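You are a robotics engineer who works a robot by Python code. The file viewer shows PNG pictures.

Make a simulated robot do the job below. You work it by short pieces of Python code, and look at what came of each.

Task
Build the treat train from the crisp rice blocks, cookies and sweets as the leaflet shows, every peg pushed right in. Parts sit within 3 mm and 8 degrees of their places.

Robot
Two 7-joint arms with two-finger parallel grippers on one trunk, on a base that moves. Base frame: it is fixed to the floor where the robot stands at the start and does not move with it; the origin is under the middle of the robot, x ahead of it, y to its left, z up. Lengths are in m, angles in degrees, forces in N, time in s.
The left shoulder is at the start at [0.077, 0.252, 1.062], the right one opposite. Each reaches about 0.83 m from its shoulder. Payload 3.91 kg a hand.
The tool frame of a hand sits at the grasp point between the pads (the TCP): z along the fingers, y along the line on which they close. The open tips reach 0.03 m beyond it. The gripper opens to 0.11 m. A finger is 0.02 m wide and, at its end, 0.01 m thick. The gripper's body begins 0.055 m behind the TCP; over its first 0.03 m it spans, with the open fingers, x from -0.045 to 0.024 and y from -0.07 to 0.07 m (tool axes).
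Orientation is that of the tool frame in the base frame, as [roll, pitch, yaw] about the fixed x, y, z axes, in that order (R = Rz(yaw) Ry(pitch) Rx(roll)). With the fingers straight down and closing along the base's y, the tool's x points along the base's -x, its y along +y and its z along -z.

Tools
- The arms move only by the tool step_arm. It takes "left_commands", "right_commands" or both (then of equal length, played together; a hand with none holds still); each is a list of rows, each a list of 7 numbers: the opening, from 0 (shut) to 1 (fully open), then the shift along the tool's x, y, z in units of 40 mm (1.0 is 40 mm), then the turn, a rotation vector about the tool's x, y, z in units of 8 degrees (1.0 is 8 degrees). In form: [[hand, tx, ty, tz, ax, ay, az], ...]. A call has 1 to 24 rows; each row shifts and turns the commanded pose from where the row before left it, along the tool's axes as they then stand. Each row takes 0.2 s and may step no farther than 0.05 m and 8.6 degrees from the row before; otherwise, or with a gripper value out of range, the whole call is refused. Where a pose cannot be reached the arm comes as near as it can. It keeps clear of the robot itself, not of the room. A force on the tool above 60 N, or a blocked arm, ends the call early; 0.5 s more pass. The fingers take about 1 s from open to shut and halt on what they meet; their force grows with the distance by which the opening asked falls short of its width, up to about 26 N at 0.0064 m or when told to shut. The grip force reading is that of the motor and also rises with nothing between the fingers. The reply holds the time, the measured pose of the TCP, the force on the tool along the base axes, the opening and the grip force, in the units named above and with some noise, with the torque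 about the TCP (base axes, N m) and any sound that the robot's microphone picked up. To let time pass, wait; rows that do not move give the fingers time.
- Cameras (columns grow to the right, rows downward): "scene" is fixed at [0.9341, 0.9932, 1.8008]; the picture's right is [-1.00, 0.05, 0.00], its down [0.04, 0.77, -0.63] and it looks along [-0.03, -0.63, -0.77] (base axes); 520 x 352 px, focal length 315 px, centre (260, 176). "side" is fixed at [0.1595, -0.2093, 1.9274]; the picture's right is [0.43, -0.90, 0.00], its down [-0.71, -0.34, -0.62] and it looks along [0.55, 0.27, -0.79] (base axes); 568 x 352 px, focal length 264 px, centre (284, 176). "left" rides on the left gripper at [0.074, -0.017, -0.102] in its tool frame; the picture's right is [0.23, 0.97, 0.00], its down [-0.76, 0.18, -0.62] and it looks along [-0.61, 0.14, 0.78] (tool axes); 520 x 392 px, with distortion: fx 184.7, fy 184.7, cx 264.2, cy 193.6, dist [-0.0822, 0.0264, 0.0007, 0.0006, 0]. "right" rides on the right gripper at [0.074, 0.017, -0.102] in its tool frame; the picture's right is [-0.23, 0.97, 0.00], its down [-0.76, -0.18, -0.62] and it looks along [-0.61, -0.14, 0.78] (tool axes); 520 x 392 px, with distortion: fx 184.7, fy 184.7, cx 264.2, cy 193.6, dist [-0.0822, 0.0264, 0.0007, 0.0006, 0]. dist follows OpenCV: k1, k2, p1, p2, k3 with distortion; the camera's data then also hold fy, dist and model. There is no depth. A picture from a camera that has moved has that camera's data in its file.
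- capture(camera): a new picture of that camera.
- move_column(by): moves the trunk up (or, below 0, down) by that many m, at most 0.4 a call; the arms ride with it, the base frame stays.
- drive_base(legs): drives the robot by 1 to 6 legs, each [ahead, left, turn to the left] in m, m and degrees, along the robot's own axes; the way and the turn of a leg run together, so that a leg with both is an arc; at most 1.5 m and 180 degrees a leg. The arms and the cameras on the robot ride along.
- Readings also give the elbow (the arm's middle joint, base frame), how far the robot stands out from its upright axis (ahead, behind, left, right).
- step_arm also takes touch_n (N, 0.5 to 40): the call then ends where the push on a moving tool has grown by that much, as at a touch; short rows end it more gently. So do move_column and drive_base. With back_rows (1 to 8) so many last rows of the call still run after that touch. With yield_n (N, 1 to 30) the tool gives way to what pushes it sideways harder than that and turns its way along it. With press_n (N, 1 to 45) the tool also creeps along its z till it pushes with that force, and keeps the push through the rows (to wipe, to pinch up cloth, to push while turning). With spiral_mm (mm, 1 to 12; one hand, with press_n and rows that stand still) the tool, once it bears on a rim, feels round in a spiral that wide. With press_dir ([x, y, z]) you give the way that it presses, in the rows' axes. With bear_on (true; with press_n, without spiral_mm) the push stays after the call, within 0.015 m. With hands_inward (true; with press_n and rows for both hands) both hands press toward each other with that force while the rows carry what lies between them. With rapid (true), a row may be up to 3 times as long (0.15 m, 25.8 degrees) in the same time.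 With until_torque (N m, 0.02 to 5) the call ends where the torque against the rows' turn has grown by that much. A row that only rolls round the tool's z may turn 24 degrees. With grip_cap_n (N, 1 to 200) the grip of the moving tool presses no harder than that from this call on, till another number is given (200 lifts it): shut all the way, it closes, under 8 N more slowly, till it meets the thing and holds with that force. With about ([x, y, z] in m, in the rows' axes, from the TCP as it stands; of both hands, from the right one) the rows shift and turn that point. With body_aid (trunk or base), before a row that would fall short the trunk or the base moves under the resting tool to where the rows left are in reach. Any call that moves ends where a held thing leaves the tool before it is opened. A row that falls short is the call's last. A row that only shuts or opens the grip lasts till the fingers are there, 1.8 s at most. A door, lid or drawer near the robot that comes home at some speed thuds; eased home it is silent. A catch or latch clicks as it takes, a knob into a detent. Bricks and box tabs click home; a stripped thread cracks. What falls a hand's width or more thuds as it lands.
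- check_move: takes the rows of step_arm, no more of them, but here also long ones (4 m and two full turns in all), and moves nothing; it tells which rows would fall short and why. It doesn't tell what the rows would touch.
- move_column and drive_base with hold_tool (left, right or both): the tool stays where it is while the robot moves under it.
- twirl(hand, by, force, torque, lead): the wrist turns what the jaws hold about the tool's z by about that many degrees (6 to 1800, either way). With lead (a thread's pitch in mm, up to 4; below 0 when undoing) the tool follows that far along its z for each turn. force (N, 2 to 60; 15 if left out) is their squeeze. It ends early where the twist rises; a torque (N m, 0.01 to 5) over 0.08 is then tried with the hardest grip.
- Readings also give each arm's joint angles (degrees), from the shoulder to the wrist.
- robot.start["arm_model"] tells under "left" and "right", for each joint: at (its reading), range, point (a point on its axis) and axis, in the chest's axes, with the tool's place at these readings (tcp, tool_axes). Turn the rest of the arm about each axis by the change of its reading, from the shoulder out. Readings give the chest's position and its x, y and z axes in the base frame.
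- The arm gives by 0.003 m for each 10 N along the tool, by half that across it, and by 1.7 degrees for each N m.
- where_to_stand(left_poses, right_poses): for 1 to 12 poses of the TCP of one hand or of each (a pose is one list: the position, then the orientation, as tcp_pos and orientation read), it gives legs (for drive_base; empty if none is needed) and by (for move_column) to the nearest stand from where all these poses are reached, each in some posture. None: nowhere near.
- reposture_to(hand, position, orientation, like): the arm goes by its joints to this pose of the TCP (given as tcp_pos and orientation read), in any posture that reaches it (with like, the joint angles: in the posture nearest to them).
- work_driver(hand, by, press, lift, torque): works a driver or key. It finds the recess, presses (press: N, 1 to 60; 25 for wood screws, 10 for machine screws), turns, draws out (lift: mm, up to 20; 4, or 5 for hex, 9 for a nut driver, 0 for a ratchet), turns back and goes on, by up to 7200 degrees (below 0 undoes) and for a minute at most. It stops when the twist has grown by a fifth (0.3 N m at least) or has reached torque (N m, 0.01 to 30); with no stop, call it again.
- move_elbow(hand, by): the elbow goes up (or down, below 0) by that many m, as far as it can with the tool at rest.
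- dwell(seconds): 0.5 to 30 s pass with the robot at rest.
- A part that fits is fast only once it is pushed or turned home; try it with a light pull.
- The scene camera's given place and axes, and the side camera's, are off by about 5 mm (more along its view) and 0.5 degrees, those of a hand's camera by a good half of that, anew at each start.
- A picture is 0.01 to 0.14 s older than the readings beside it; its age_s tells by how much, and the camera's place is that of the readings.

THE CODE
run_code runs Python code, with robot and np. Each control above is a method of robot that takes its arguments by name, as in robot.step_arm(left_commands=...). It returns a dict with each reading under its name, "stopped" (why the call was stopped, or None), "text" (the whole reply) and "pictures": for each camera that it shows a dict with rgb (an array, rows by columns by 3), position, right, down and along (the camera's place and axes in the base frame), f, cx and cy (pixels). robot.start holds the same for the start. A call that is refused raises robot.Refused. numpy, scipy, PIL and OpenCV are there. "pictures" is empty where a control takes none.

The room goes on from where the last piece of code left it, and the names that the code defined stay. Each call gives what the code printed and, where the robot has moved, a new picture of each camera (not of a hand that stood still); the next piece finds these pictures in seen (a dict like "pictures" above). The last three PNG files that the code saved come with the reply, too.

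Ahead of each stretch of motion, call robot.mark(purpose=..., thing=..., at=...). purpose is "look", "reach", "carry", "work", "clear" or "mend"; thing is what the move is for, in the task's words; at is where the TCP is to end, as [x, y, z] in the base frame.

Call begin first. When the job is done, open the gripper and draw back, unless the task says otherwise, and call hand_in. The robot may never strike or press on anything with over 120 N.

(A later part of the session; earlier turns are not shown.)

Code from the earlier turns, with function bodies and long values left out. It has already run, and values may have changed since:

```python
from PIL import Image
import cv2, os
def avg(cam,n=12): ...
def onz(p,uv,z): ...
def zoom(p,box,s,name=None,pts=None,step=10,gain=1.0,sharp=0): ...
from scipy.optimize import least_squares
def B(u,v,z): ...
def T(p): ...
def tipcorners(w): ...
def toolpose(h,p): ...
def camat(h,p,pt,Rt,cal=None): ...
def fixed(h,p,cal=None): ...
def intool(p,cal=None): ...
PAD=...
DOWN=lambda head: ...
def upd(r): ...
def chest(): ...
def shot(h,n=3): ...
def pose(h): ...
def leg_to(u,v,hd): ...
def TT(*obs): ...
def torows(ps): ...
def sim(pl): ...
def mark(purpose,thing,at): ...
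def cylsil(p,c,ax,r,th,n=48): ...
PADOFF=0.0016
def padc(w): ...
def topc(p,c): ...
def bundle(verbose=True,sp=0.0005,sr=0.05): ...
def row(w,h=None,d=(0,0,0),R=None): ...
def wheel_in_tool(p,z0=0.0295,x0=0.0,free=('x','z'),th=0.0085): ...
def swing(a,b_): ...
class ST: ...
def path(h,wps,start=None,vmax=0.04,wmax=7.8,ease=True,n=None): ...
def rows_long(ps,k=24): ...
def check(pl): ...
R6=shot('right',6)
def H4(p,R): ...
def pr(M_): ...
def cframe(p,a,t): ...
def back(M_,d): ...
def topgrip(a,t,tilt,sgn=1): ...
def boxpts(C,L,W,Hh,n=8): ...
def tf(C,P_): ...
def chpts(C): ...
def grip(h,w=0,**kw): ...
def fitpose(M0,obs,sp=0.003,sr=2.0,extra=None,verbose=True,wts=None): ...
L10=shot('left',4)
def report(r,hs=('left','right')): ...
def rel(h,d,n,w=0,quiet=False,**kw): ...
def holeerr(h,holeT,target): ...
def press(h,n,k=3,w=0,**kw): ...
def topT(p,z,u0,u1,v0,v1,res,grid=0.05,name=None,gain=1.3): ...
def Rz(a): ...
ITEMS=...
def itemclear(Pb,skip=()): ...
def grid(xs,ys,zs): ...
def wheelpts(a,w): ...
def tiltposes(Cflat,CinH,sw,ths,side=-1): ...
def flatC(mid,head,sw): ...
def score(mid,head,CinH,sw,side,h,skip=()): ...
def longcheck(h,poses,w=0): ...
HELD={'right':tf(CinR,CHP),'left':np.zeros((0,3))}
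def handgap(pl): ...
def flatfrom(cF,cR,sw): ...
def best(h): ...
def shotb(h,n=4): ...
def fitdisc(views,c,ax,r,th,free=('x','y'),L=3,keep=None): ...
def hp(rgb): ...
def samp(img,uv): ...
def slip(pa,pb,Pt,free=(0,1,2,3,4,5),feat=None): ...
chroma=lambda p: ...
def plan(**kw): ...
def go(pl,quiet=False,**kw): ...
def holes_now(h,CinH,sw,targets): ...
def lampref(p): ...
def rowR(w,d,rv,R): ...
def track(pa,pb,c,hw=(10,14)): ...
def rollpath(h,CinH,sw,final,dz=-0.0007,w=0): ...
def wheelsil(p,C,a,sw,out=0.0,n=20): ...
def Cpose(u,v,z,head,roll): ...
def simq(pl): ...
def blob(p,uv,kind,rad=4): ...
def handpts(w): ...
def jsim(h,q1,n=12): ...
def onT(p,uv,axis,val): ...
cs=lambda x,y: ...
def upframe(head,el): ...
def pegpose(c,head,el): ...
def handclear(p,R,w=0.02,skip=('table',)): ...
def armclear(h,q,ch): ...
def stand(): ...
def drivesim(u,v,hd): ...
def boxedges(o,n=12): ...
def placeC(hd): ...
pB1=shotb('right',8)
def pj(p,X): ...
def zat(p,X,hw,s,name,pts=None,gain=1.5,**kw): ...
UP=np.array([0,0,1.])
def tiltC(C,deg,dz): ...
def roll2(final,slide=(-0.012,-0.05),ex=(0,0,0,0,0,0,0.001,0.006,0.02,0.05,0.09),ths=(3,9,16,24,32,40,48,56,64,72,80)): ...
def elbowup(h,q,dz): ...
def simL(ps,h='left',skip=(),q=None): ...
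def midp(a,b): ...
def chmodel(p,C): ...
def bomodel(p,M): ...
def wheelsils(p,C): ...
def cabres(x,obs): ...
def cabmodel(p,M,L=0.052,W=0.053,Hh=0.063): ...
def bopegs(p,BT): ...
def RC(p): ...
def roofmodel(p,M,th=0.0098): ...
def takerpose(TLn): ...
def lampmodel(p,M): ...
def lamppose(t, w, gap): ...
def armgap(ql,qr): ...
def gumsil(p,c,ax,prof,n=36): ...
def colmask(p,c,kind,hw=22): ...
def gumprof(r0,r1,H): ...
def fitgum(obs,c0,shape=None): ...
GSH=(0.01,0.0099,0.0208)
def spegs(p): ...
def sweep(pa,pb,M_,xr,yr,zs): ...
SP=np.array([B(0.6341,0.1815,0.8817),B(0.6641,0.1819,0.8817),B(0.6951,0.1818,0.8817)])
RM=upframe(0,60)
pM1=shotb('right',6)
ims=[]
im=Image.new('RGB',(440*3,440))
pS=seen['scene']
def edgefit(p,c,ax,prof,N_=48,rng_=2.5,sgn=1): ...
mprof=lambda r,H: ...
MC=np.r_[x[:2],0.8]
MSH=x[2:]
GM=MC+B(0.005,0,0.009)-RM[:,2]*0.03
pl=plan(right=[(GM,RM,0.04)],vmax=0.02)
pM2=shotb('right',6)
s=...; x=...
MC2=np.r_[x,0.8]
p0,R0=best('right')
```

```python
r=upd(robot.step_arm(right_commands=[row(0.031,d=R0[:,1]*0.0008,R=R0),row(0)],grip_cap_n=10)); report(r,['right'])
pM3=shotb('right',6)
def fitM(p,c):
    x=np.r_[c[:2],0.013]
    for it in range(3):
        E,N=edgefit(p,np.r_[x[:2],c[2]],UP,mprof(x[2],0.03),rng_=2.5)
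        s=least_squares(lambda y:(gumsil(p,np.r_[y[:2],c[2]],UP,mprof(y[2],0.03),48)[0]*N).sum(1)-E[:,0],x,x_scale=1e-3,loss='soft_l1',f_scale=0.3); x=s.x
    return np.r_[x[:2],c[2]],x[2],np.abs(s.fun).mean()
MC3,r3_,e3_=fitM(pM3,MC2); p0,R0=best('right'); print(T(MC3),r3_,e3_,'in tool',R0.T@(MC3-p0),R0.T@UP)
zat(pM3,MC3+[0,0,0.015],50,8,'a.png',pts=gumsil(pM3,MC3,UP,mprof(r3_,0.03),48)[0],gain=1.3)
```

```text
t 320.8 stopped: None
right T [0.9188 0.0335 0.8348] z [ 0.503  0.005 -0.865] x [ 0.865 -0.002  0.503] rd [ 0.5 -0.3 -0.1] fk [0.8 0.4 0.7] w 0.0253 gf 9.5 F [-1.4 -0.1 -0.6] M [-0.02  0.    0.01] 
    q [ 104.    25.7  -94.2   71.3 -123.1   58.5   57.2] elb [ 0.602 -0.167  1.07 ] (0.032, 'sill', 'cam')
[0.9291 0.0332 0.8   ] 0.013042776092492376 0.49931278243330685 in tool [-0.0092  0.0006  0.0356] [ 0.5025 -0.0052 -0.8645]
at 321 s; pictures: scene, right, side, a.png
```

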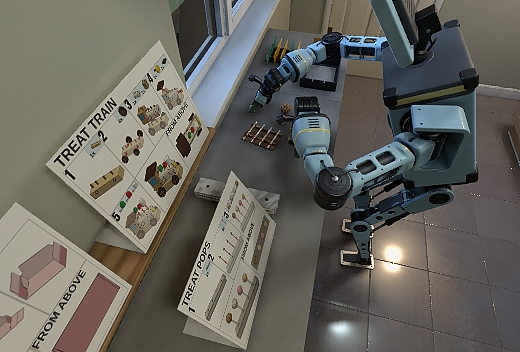

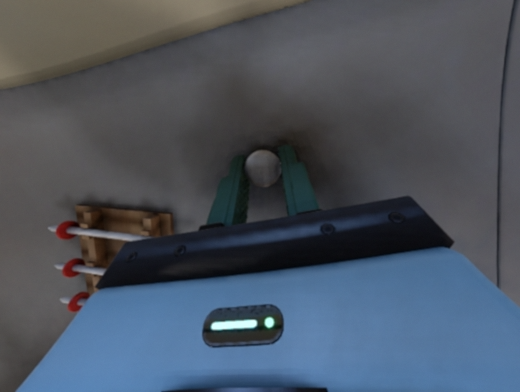

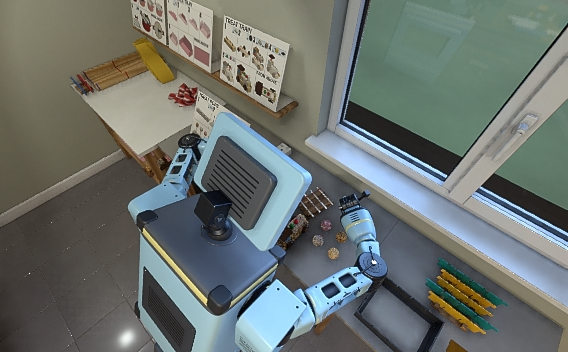

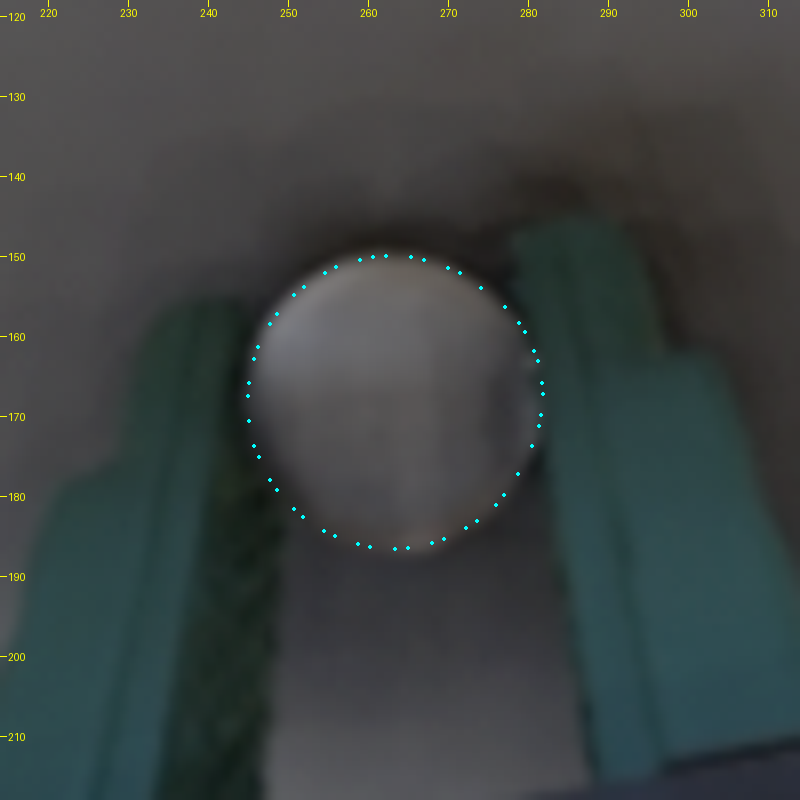

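```python
MinR_=np.array([-0.0091,0.0004,0.0354]); Max=R0.T@UP; RMg=R0.copy()
HELD['right']=np.array([MinR_+Max*z_+0.013*(np.cos(a_)*np.array([0,1,0])+np.sin(a_)*np.cross(Max,[0,1,0])) for z_ in (0,0.03) for a_ in np.arange(4)*np.pi/2])
ITEMS.pop('marsh',None)
TMs=SP[2]-RMg@MinR_; H1_=TMs+B(0.028,0,0.028)
pl=plan(right=[(p0+B(-0.012,0,0.03),RMg,0),(B(0.84,0.085,0.925),RMg,0),(H1_,RMg,0)],vmax=0.035)
simL(pl['right'],'right'); g=handgap(pl); print([handclear(p_,R_,0.03)[0] for p_,R_,w_ in pl['right']])
if g>0.03:
    mark('carry','marshmallow',TMs); r=go(pl)
    pM4=shotb('right',6); pL=shotb('left',6)
    zat(pM4,SP[2]+B(0.005,0,0),60,7,'a.png',pts=spegs(pM4),gain=1.5)
    zoom(pL,(400,0,520,160),6,'b.png',gain=1.7,pts=spegs(pL))
```

```text
[0.915 0.034 0.847] [ 0.5   0.   -0.86] [ 105.   27.  -94.   74. -123.   60.   58.] 0.0 [ 0.6  -0.17  1.08] (0.09, 'sill', 'wrist') (0.0529, 'rack') (0.0786, 'rack')
[0.904 0.034 0.871] [ 0.5   0.   -0.86] [ 107.   29.  -93.   79. -123.   63.   60.] 0.0 [ 0.6  -0.18  1.09] (0.102, 'sill', 'wrist') (0.0602, 'rack') (0.0755, 'rack')
[0.882 0.047 0.897] [ 0.5   0.   -0.86] [ 109.   30.  -93.   86. -123.   68.   64.] 0.0 [ 0.6  -0.19  1.1 ] (0.123, 'sill', 'wrist') (0.0601, 'rack') (0.0699, 'rack')
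[0.857 0.071 0.917] [ 0.5   0.   -0.86] [ 111.   30.  -93.   92. -123.   72.   69.] 0.0 [ 0.6  -0.19  1.11] (0.15, 'sill', 'wrist') (0.0667, 'rack') (0.0707, 'rack')
[0.831 0.092 0.928] [ 0.5   0.   -0.86] [ 112.   29.  -92.   98. -123.   76.   74.] 0.0 [ 0.6  -0.19  1.12] (0.177, 'sill', 'wrist') (0.0721, 'rack') (0.0647, 'ball')
[0.804 0.112 0.934] [ 0.5   0.   -0.86] [ 112.   28.  -92.  103. -124.   80.   79.] 0.0 [ 0.6  -0.18  1.12] (0.202, 'table', 'wrist') (0.0643, 'ball') (0.0612, 'ball')
[0.776 0.134 0.94 ] [ 0.5   0.   -0.86] [ 113.   26.  -92.  107. -124.   83.   84.] 0.0 [ 0.61 -0.17  1.12] (0.207, 'table', 'wrist') (0.0638, 'ball') (0.0652, 'ball')
[0.747 0.156 0.943] [ 0.5   0.   -0.86] [ 113.   23.  -92.  111. -124.   87.   90.] 0.0 [ 0.61 -0.15  1.12] (0.211, 'table', 'wrist') (0.0519, 'boil') (0.0418, 'boil')
[0.723 0.174 0.945] [ 0.5   0.   -0.86] [ 113.   20.  -92.  113. -124.   90.   94.] 0.0 [ 0.62 -0.13  1.12] (0.212, 'table', 'wrist') (0.0367, 'boil') (0.0289, 'boil')
[0.713 0.182 0.945] [ 0.5   0.   -0.86] [ 113.   19.  -92.  114. -124.   91.   96.] 0.0 [ 0.62 -0.13  1.12] (0.212, 'table', 'wrist') (0.0329, 'boil') (0.0277, 'boil')
hand gap 0.061 items (0.0277, 'boil')
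[0.034, 0.038, 0.049, 0.075, 0.107, 0.135, 0.162, 0.189, 0.218, 0.241, 0.251]
t 323.4 stopped: None
right T [0.7093 0.1837 0.9434] z [ 0.495  0.    -0.869] x [ 0.869 -0.     0.495] rd [ 2.1 -0.3  1.6] fk [ 1.  -0.4  0.9] w 0.0255 gf 9.7 F [ 1.1  0.2 -0.1] M [ 0.    0.02 -0.03] 
    q [ 113.4   18.2  -91.9  113.7 -123.5   91.7   96.1] elb [ 0.621 -0.123  1.121] (0.175, 'table', 'body')
    right err mm [-2.8  1.4 -0.2] deg [-0.28  0.49 -0.03]
at 323 s; pictures: scene, right, side, a.png, b.png
```

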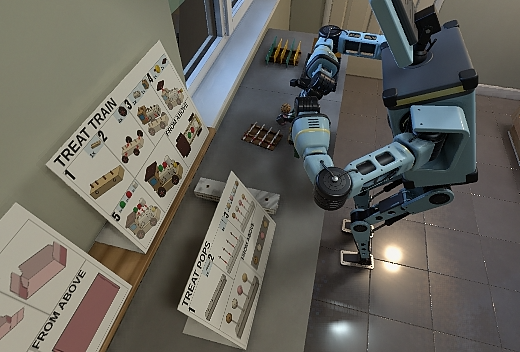

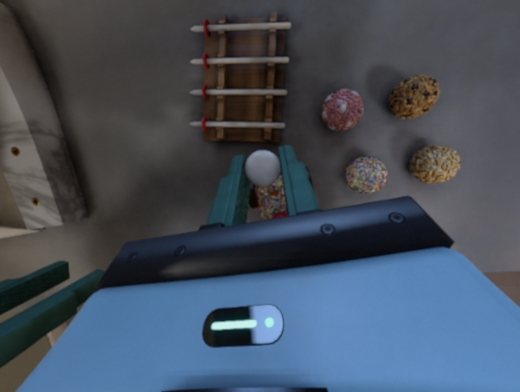

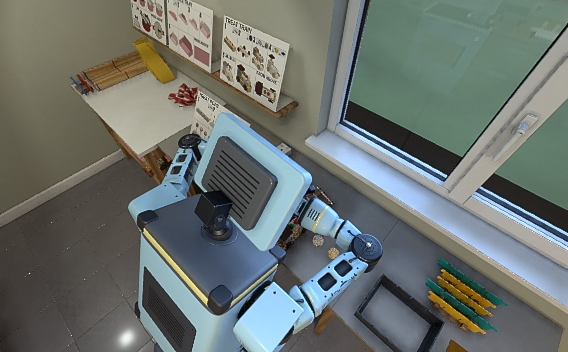

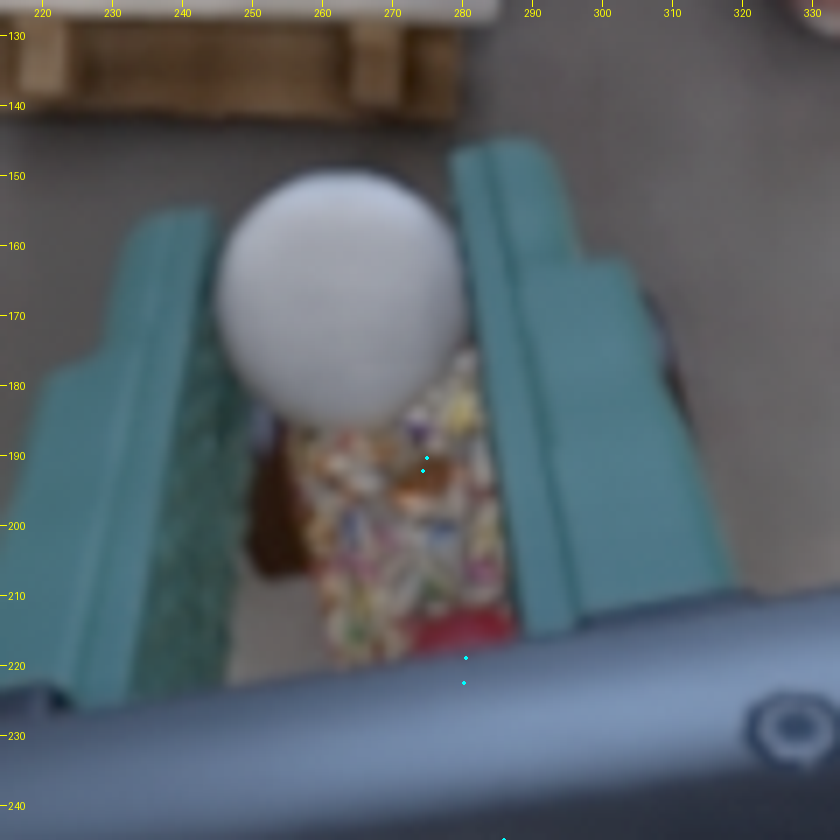

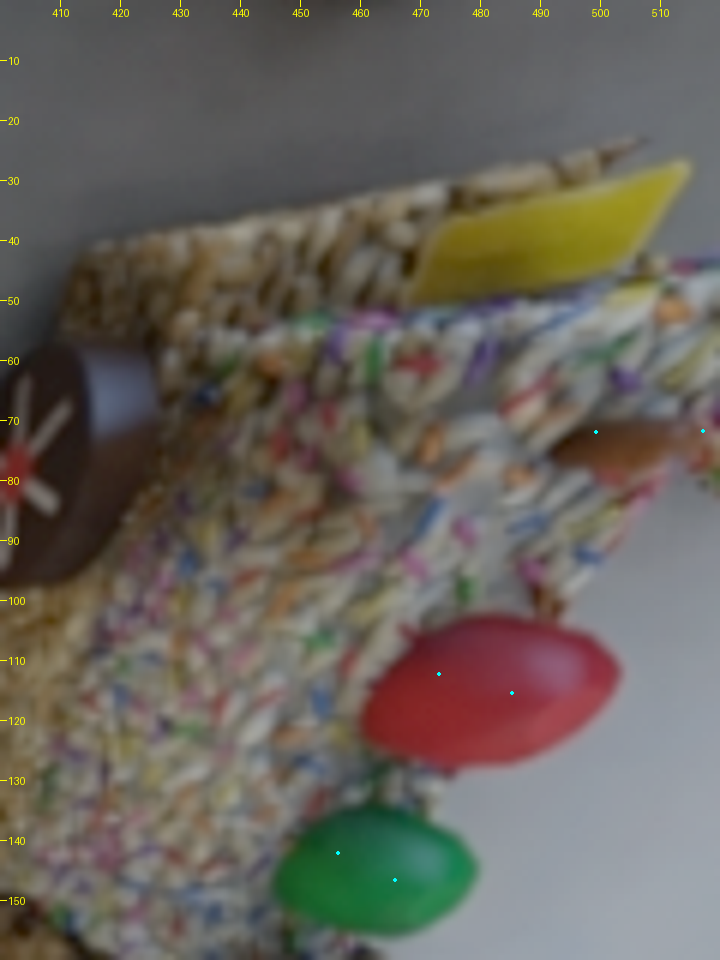

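```python
SPK={'purp':B(0.7019,0.1827,0.8822),'yel':B(0.7024,0.1764,0.8824),'blue2':B(0.6862,0.1825,0.8825),'purp2':B(0.6724,0.1832,0.8821)}
for k_,uv in {'purp':(273.7,186.3),'yel':(280,184),'blue2':(276.7,200.3)}.items(): print(k_,T(onz(pM4,uv,0.8823)-SPK[k_])*1000)
print('peg',T(onz(pM4,(274.8,193),0.8875)-SP[2])*1000)
pc=np.array(pM4['position']); p0,R0=best('right')
# tool pose that belongs to this picture
pt,Rt4=toolpose('right',pM4) if True else None
print(T(pt),T(p0))
MC4,r4_,e4_=fitM(pM4,p0+R0@MinR_); print(T(MC4),r4_,e4_,'in tool',R0.T@(MC4-p0))
zat(pM4,MC4+B(-0.012,0,0),35,12,'a.png',pts=np.vstack([gumsil(pM4,MC4,UP,mprof(r4_,0.03),48)[0],pj(pM4,list(SPK.values())),spegs(pM4)]),gain=1.3,sharp=0.7)
```

```text
purp [-2.269 -0.409  0.1  ]
yel [-1.6447 -0.8632 -0.1   ]
blue2 [-1.4715 -0.4608 -0.2   ]
peg [-1.6785  0.2791  5.8   ]
[0.7076 0.1834 0.9443] [0.7104 0.1834 0.9447]
[0.7209 0.1833 0.9094] 0.012424236327177063 0.43105650604290463 in tool [-0.0083  0.0002  0.0359]
at 323 s; pictures: a.png
```

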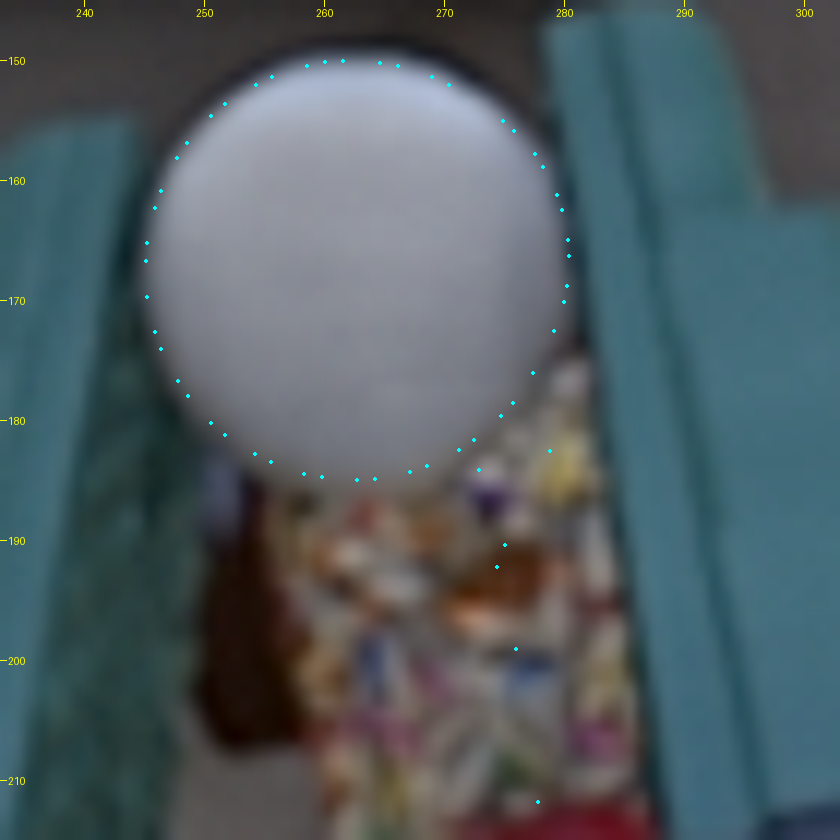

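```python
MinR_=np.array([-0.0089,0.0003,0.0354]); off=B(-0.00175,-0.0004,0)
p0,R0=best('right'); tgM=SP[2]+off-RMg@MinR_
pl=plan(right=[(tgM+B(0.008,0,0.023),RMg,0),(tgM+[0,0,0.016],RMg,0)],vmax=0.012); print(len(pl['right'])); r=go(pl)
pM5=shotb('right',6); pL=shotb('left',6); p1,R1=best('right'); print(T(p1+R1@MinR_))
SPK.update({'blue':B(0.7031,0.1711,0.8823),'yel2':B(0.6849,0.1737,0.882)})
zat(pM5,SP[2]+B(-0.008,0,0),40,11,'a.png',pts=np.vstack([pj(pM5,list(SPK.values())),spegs(pM5),gumsil(pM5,SP[1],UP,gumprof(*GSH))[0]]),gain=1.4,sharp=0.7)
zoom(pL,(400,0,520,160),6,'b.png',gain=1.7,pts=np.vstack([spegs(pL),pj(pL,p1+R1@MinR_)]))
```

```text
6
t 324.7 stopped: None
right T [0.6859 0.1807 0.9326] z [ 0.503  0.002 -0.865] x [ 0.865 -0.002  0.503] rd [0.  1.5 0.9] fk [-0.2  0.8  1. ] w 0.0255 gf 9.2 F [ 0.  -0.1  0.2] M [ 0.01 -0.03  0.01] 
    q [ 112.    18.3  -93.   118.4 -125.7   93.7  100.4] elb [ 0.619 -0.126  1.112] (0.163, 'table', 'body')
    right err mm [ 2.6 -0.   0.8] deg [-0.16 -0.   -0.05]
[0.6959 0.1813 0.8985]
at 325 s; pictures: scene, right, side, a.png, b.png
```

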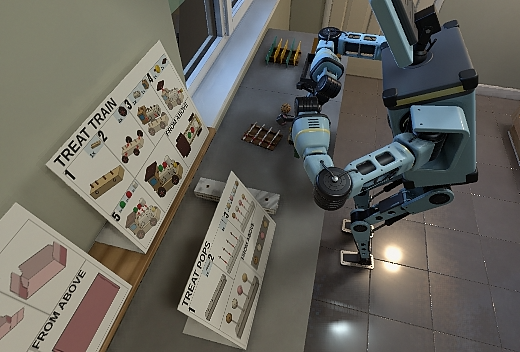

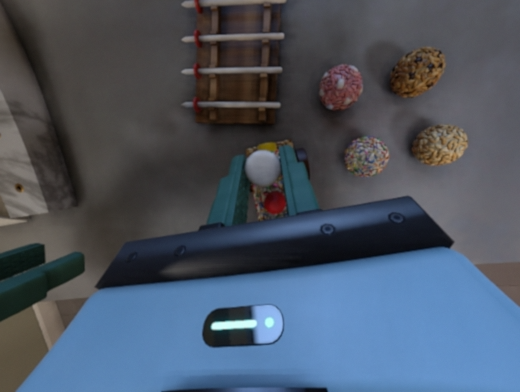

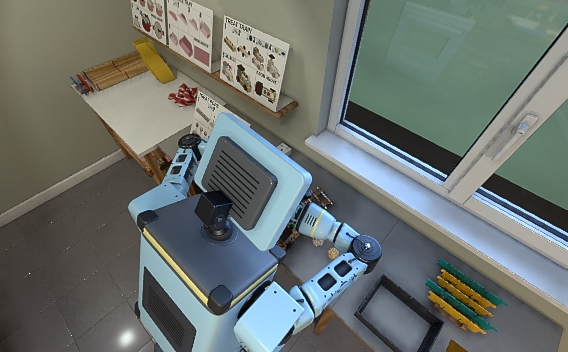

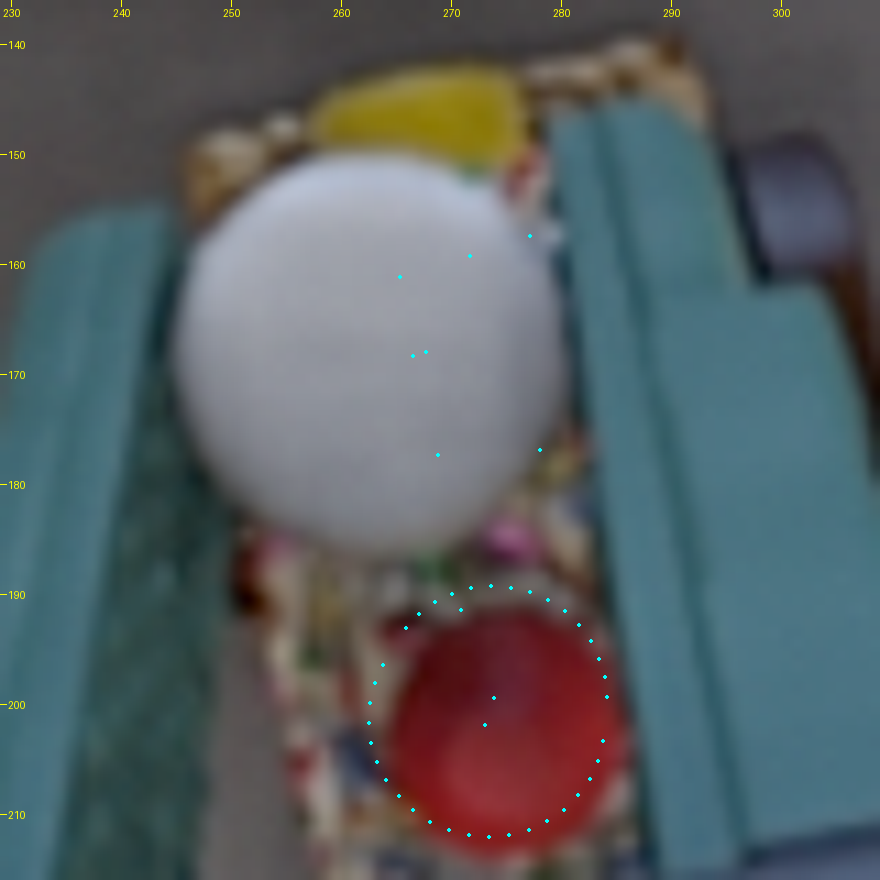

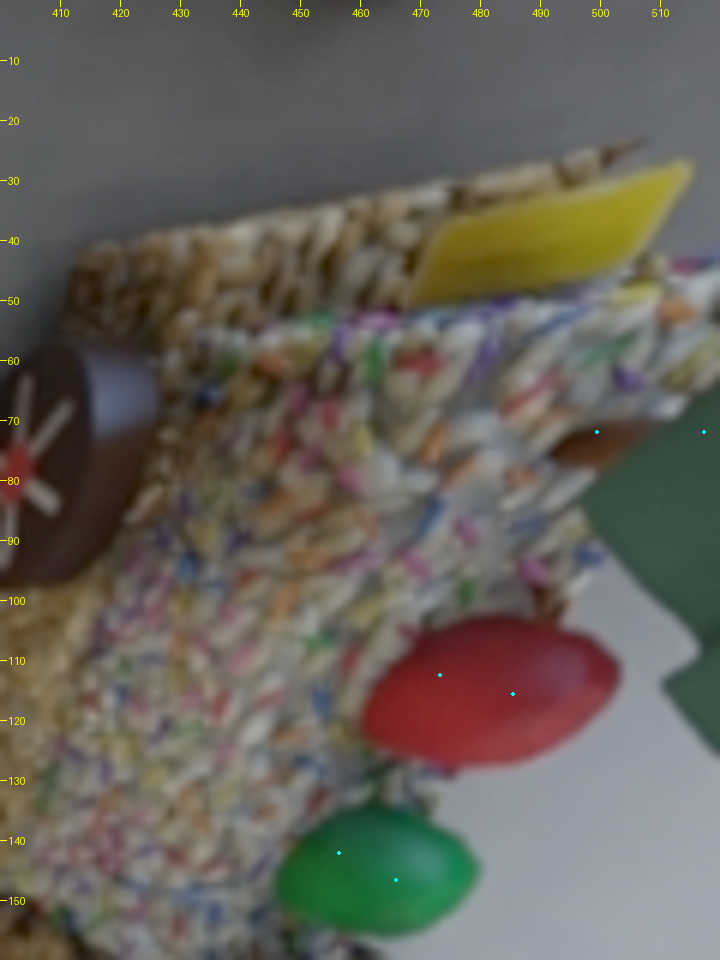

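```python
m_=colmask(pM5,SP[1]+off+[0,0,0.01],'r',hw=16)
cg_,_,e_=fitgum([(pM5,m_)],SP[1],shape=list(GSH)); print(T(cg_-SP[1])*1000,e_)
print(T(onz(pM5,(279.7,178.5),0.882)-SPK['yel2'])*1000)
# same sprinkles in the picture before, where the peg itself was seen
for nm_,u4,u5 in [('pink',(282.8,206.3),(275.2,184.8)),('green',(275.6,209.2),(267.8,187.6))]:
    print(nm_,T(onz(pM5,u5,0.882)-onz(pM4,u4,0.882))*1000)
zat(pM5,SP[2]+B(-0.018,0,0),26,16,'a.png',pts=gumsil(pM5,cg_,UP,gumprof(*GSH))[0],gain=1.4,sharp=0.7)
zat(pM4,SP[2]+B(-0.012,0,0),26,16,'b.png',gain=1.4,sharp=0.7)
```

```text
[-1.6228 -0.3972  0.    ] 1.041566279342255
[-1.7571 -1.198   0.    ]
pink [0.7175 0.8426 0.    ]
green [1.1296 0.4449 0.    ]
at 325 s; pictures: a.png, b.png
```

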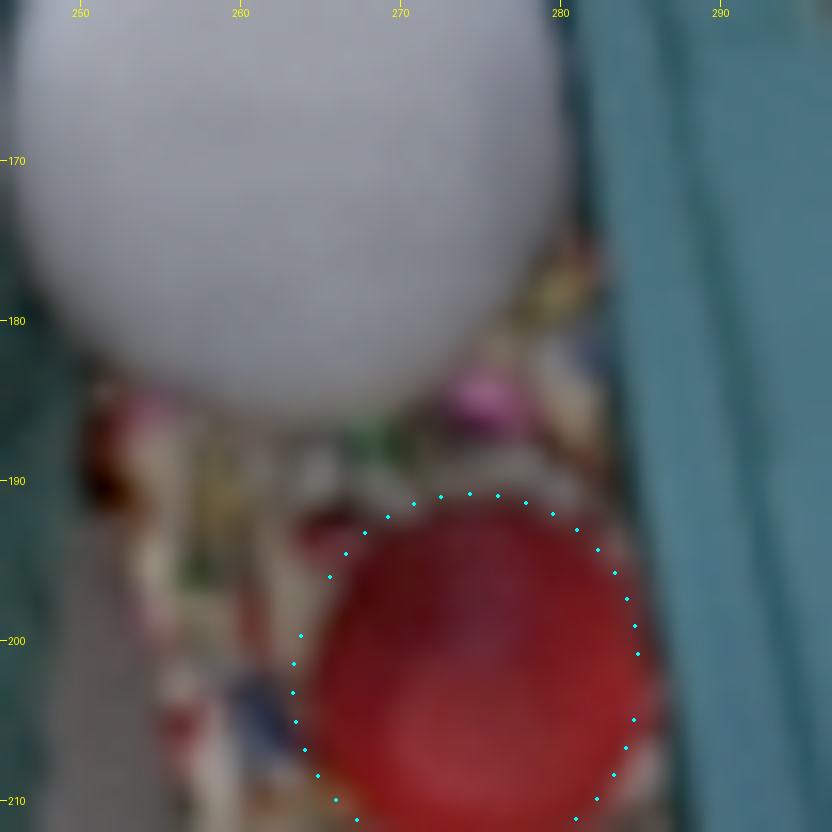

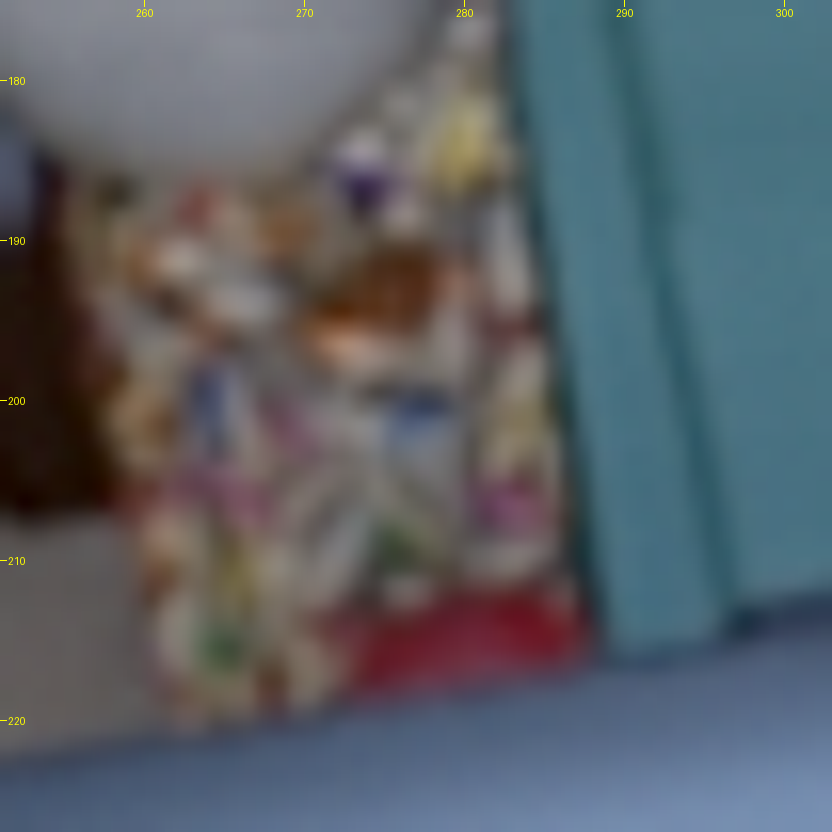

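```python
p0,R0=best('right'); d=SP[2]+B(-0.0013,-0.0004,0)-(p0+R0@MinR_); print(T(d)*1000)
mark('work','marshmallow',p0+d)
rows=[row(0,d=[d[0],d[1],-0.001],R=R0)]+[row(0,d=B(0,0,-0.002),R=R0)]*9
r=upd(robot.step_arm(right_commands=rows,touch_n=3.0)); report(r,['right'])
pM6=shotb('right',6); pL=shotb('left',6); p1,R1=best('right'); print(T(p1+R1@MinR_))
zat(pM6,SP[2]+B(-0.008,0,0),40,11,'a.png',pts=np.vstack([spegs(pM6),gumsil(pM6,SP[1],UP,gumprof(*GSH))[0]]),gain=1.4,sharp=0.7)
zoom(pL,(400,0,520,160),6,'b.png',gain=1.7,pts=np.vstack([spegs(pL),pj(pL,p1+R1@MinR_)]))
```

```text
[ -2.1353   0.1221 -16.8284]
t 327.5 stopped: stopped in row 10 (right hand): the force on the tool changed by as much as was asked; the commanded pose now lies on the row's line, as far along as the tool got
right T [0.6844 0.1805 0.9155] z [ 0.505  0.003 -0.863] x [ 0.863 -0.001  0.505] rd [-0.9  1.3  0.5] fk [ 0.1 -0.3 -0.1] w 0.0255 gf 9.2 F [0.  0.3 0.5] M [ 0.02 -0.04  0.  ] 
    q [ 110.2   18.4  -94.6  118.2 -128.2   92.8  101. ] elb [ 0.619 -0.125  1.1  ] (0.145, 'table', 'body')
[0.6943 0.1807 0.881 ]
at 327 s; pictures: scene, right, side, a.png, b.png
```

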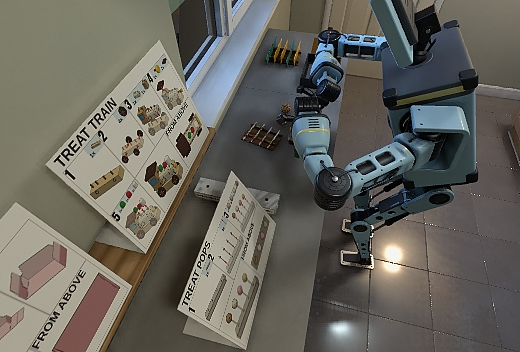

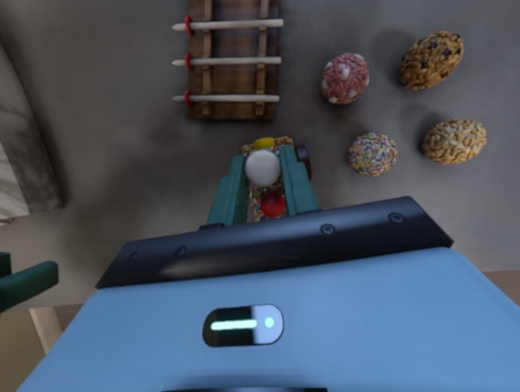

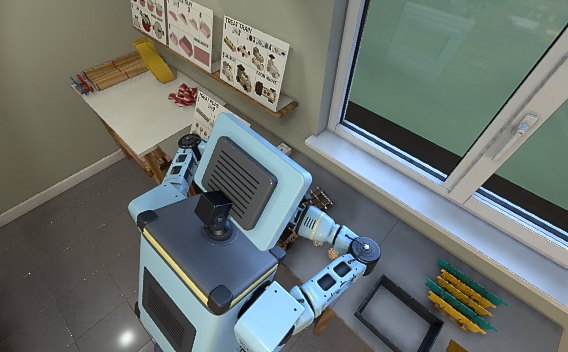

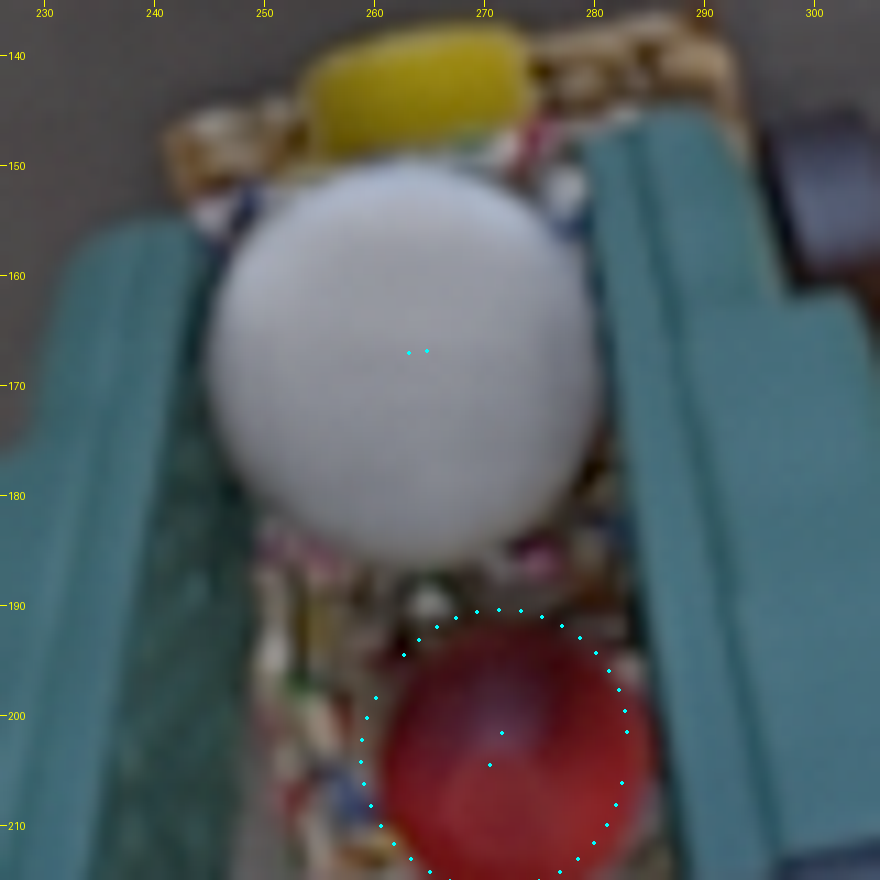

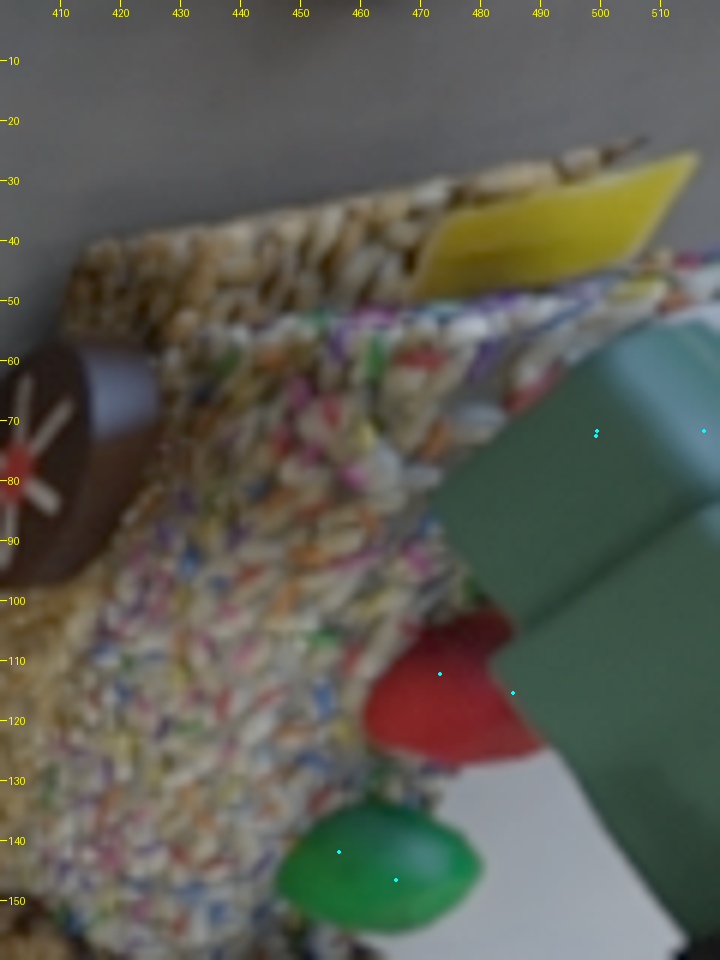

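```python
dn=R1.T@np.array([0,0,-1.]); r=press('right',7,5,press_dir=[float(t) for t in dn])
p1,R1=best('right'); print(T(p1+R1@MinR_))
pM7=shotb('right',4); zat(pM7,SP[2]+B(-0.008,0,0),40,11,'a.png',gain=1.4,sharp=0.7)
```

```text
t 328.6 stopped: None
right T [0.6828 0.1812 0.9155] z [ 0.51   0.003 -0.86 ] x [ 0.86  -0.003  0.51 ] rd [0.7 0.7 0.4] fk [ 0.9 -0.2 -0.1] w 0.0255 gf 9.4 F [ 0.2 -1.5  6.1] M [-0.07 -0.03 -0.02] 
    q [ 110.1   18.3  -94.7  118.4 -128.7   92.9  101.2] elb [ 0.619 -0.125  1.1  ] (0.145, 'table', 'body')
[0.6937 0.1811 0.881 ]
at 329 s; pictures: scene, side, a.png
```

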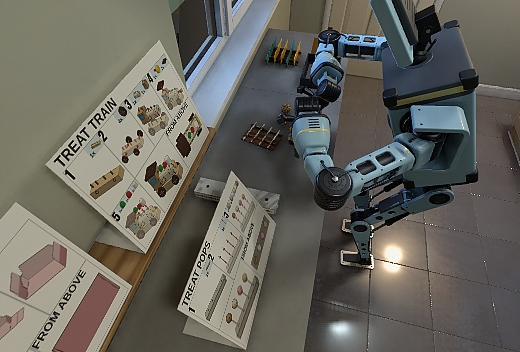

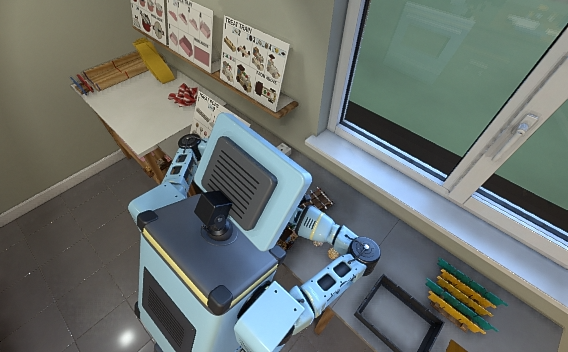

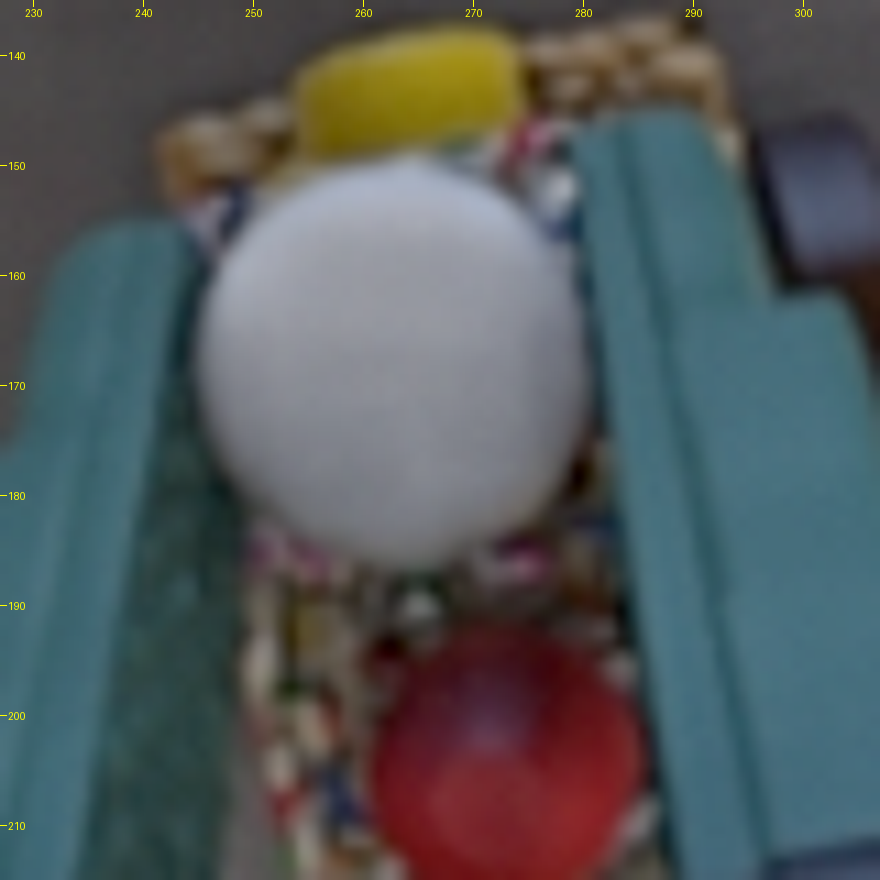

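```python
HELD['right']=np.zeros((0,3))
ITEMS['marshT']=(np.array([0.6945,0.1815,0.897]),np.array([0.013,0.013,0.015]),np.eye(3))
wp=[(p1+B(-0.004,0,0.04),R1,0.042),(B(0.635,0.178,0.985),upframe(0,60),0.11),(B(0.575,0.172,1.0),upframe(0,60),0.11)]
Rp=path('right',wp,start=(p1,R1),vmax=0.03); simL(Rp,'right'); g=handgap({'right':Rp})
print(robot.check_move(right_commands=torows(Rp))['text'][:400])
```

```text
[0.683 0.181 0.927] [ 0.51  0.   -0.86] [ 111.   18.  -94.  119. -127.   94.  101.] 0.0 [ 0.62 -0.13  1.11] (0.194, 'table', 'wrist') (0.0055, 'marshT') 
[0.681 0.181 0.95 ] [ 0.51  0.   -0.86] [ 113.   18.  -91.  120. -124.   96.  101.] 0.0 [ 0.62 -0.13  1.12] (0.217, 'table', 'wrist') (0.0091, 'marshT') 
[0.666 0.18  0.971] [ 0.51  0.   -0.86] [ 115.   18.  -89.  122. -121.   98.  102.] 0.0 [ 0.62 -0.12  1.13] (0.238, 'table', 'wrist') (0.0296, 'marshT') 
[0.636 0.178 0.985] [ 0.5   0.   -0.87] [ 116.   17.  -87.  127. -118.  102.  107.] 0.0 [ 0.62 -0.12  1.14] (0.252, 'table', 'wrist') (0.0511, 'gums') 
[0.608 0.175 0.994] [ 0.5   0.   -0.87] [ 116.   16.  -86.  132. -115.  106.  112.] 0.0 [ 0.62 -0.11  1.14] (0.26, 'table', 'elbow') (0.0532, 'cabT') 
[0.585 0.173 0.999] [ 0.5   0.   -0.87] [ 117.   14.  -85.  135. -113.  108.  116.] 0.0 [ 0.62 -0.1   1.14] (0.262, 'table', 'elbow') (0.058, 'cabT') 
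[0.575 0.172 1.   ] [ 0.5   0.   -0.87] [ 117.   14.  -84.  137. -112.  109.  118.] 0.0 [ 0.62 -0.1   1.14] (0.263, 'table', 'elbow') (0.059, 'cabT') 
hand gap 0.05 items (0.003, 'boil')
every row is in reach
at 329 s; pictures: scene, side
```

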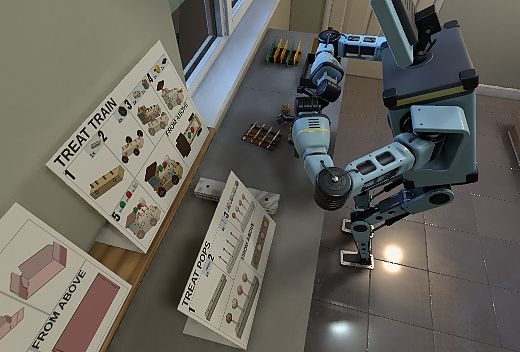

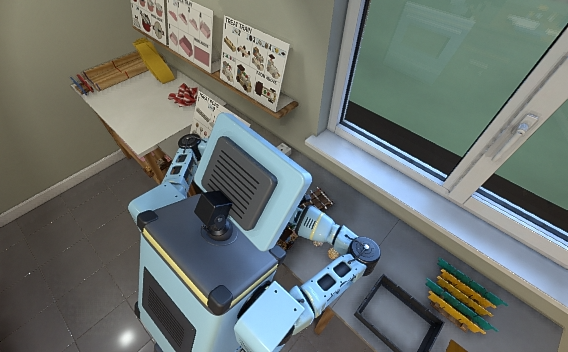

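```python
wp[-1]=(B(0.59,0.172,1.005),upframe(0,60),0.11)
mark('clear','marshmallow',wp[-1][0])
r=upd(robot.step_arm(right_commands=[row(0,d=[0,0,0.0017],R=R1),row(0.042,d=[0,0,0.0008],R=R1),row(0.042)])); report(r,['right'])
if abs(r['right_gripper_width']-0.042)<0.002:
    r=go(plan(right=wp,vmax=0.03))
pF=shotb('right',8); pL=shotb('left',8)
zat(pF,B(0.645,0.182,0.85),75,6.5,'a.png',gain=1.5,sharp=0.6)
zoom(pL,(365,10,520,225),4.6,'b.png',gain=1.7,sharp=0.5)
```

```text
t 329.5 stopped: None
right T [0.6842 0.1822 0.9138] z [ 0.51   0.003 -0.86 ] x [ 0.86  -0.003  0.51 ] rd [ 1.  -0.1  0.1] fk [-0.5 -1.5  0.2] w 0.0423 gf 0.1 F [ 1.3 -0.6 -0.1] M [ 0.02 -0.    0.03] 
    q [ 110.    18.3  -94.8  118.4 -128.8   92.9  101.3] elb [ 0.617 -0.128  1.098] (0.143, 'table', 'body')
t 331.4 stopped: None
right T [0.5895 0.1701 1.0063] z [ 0.5    0.004 -0.866] x [ 0.866 -0.002  0.5  ] rd [ 0.8  1.2 -0.2] fk [0.8 1.1 0.4] w 0.1097 gf 0.1 F [ 0.5 -0.5 -0.7] M [-0.    0.01  0.  ] 
    q [ 129.7   15.9  -91.4  134.9 -106.3   97.5  118.8] elb [ 0.614 -0.113  1.202] (0.237, 'table', 'body')
    right err mm [-0.  -1.1  1.8] deg [ 0.27 -0.03  0.01]
at 331 s; pictures: scene, right, side, a.png, b.png
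```

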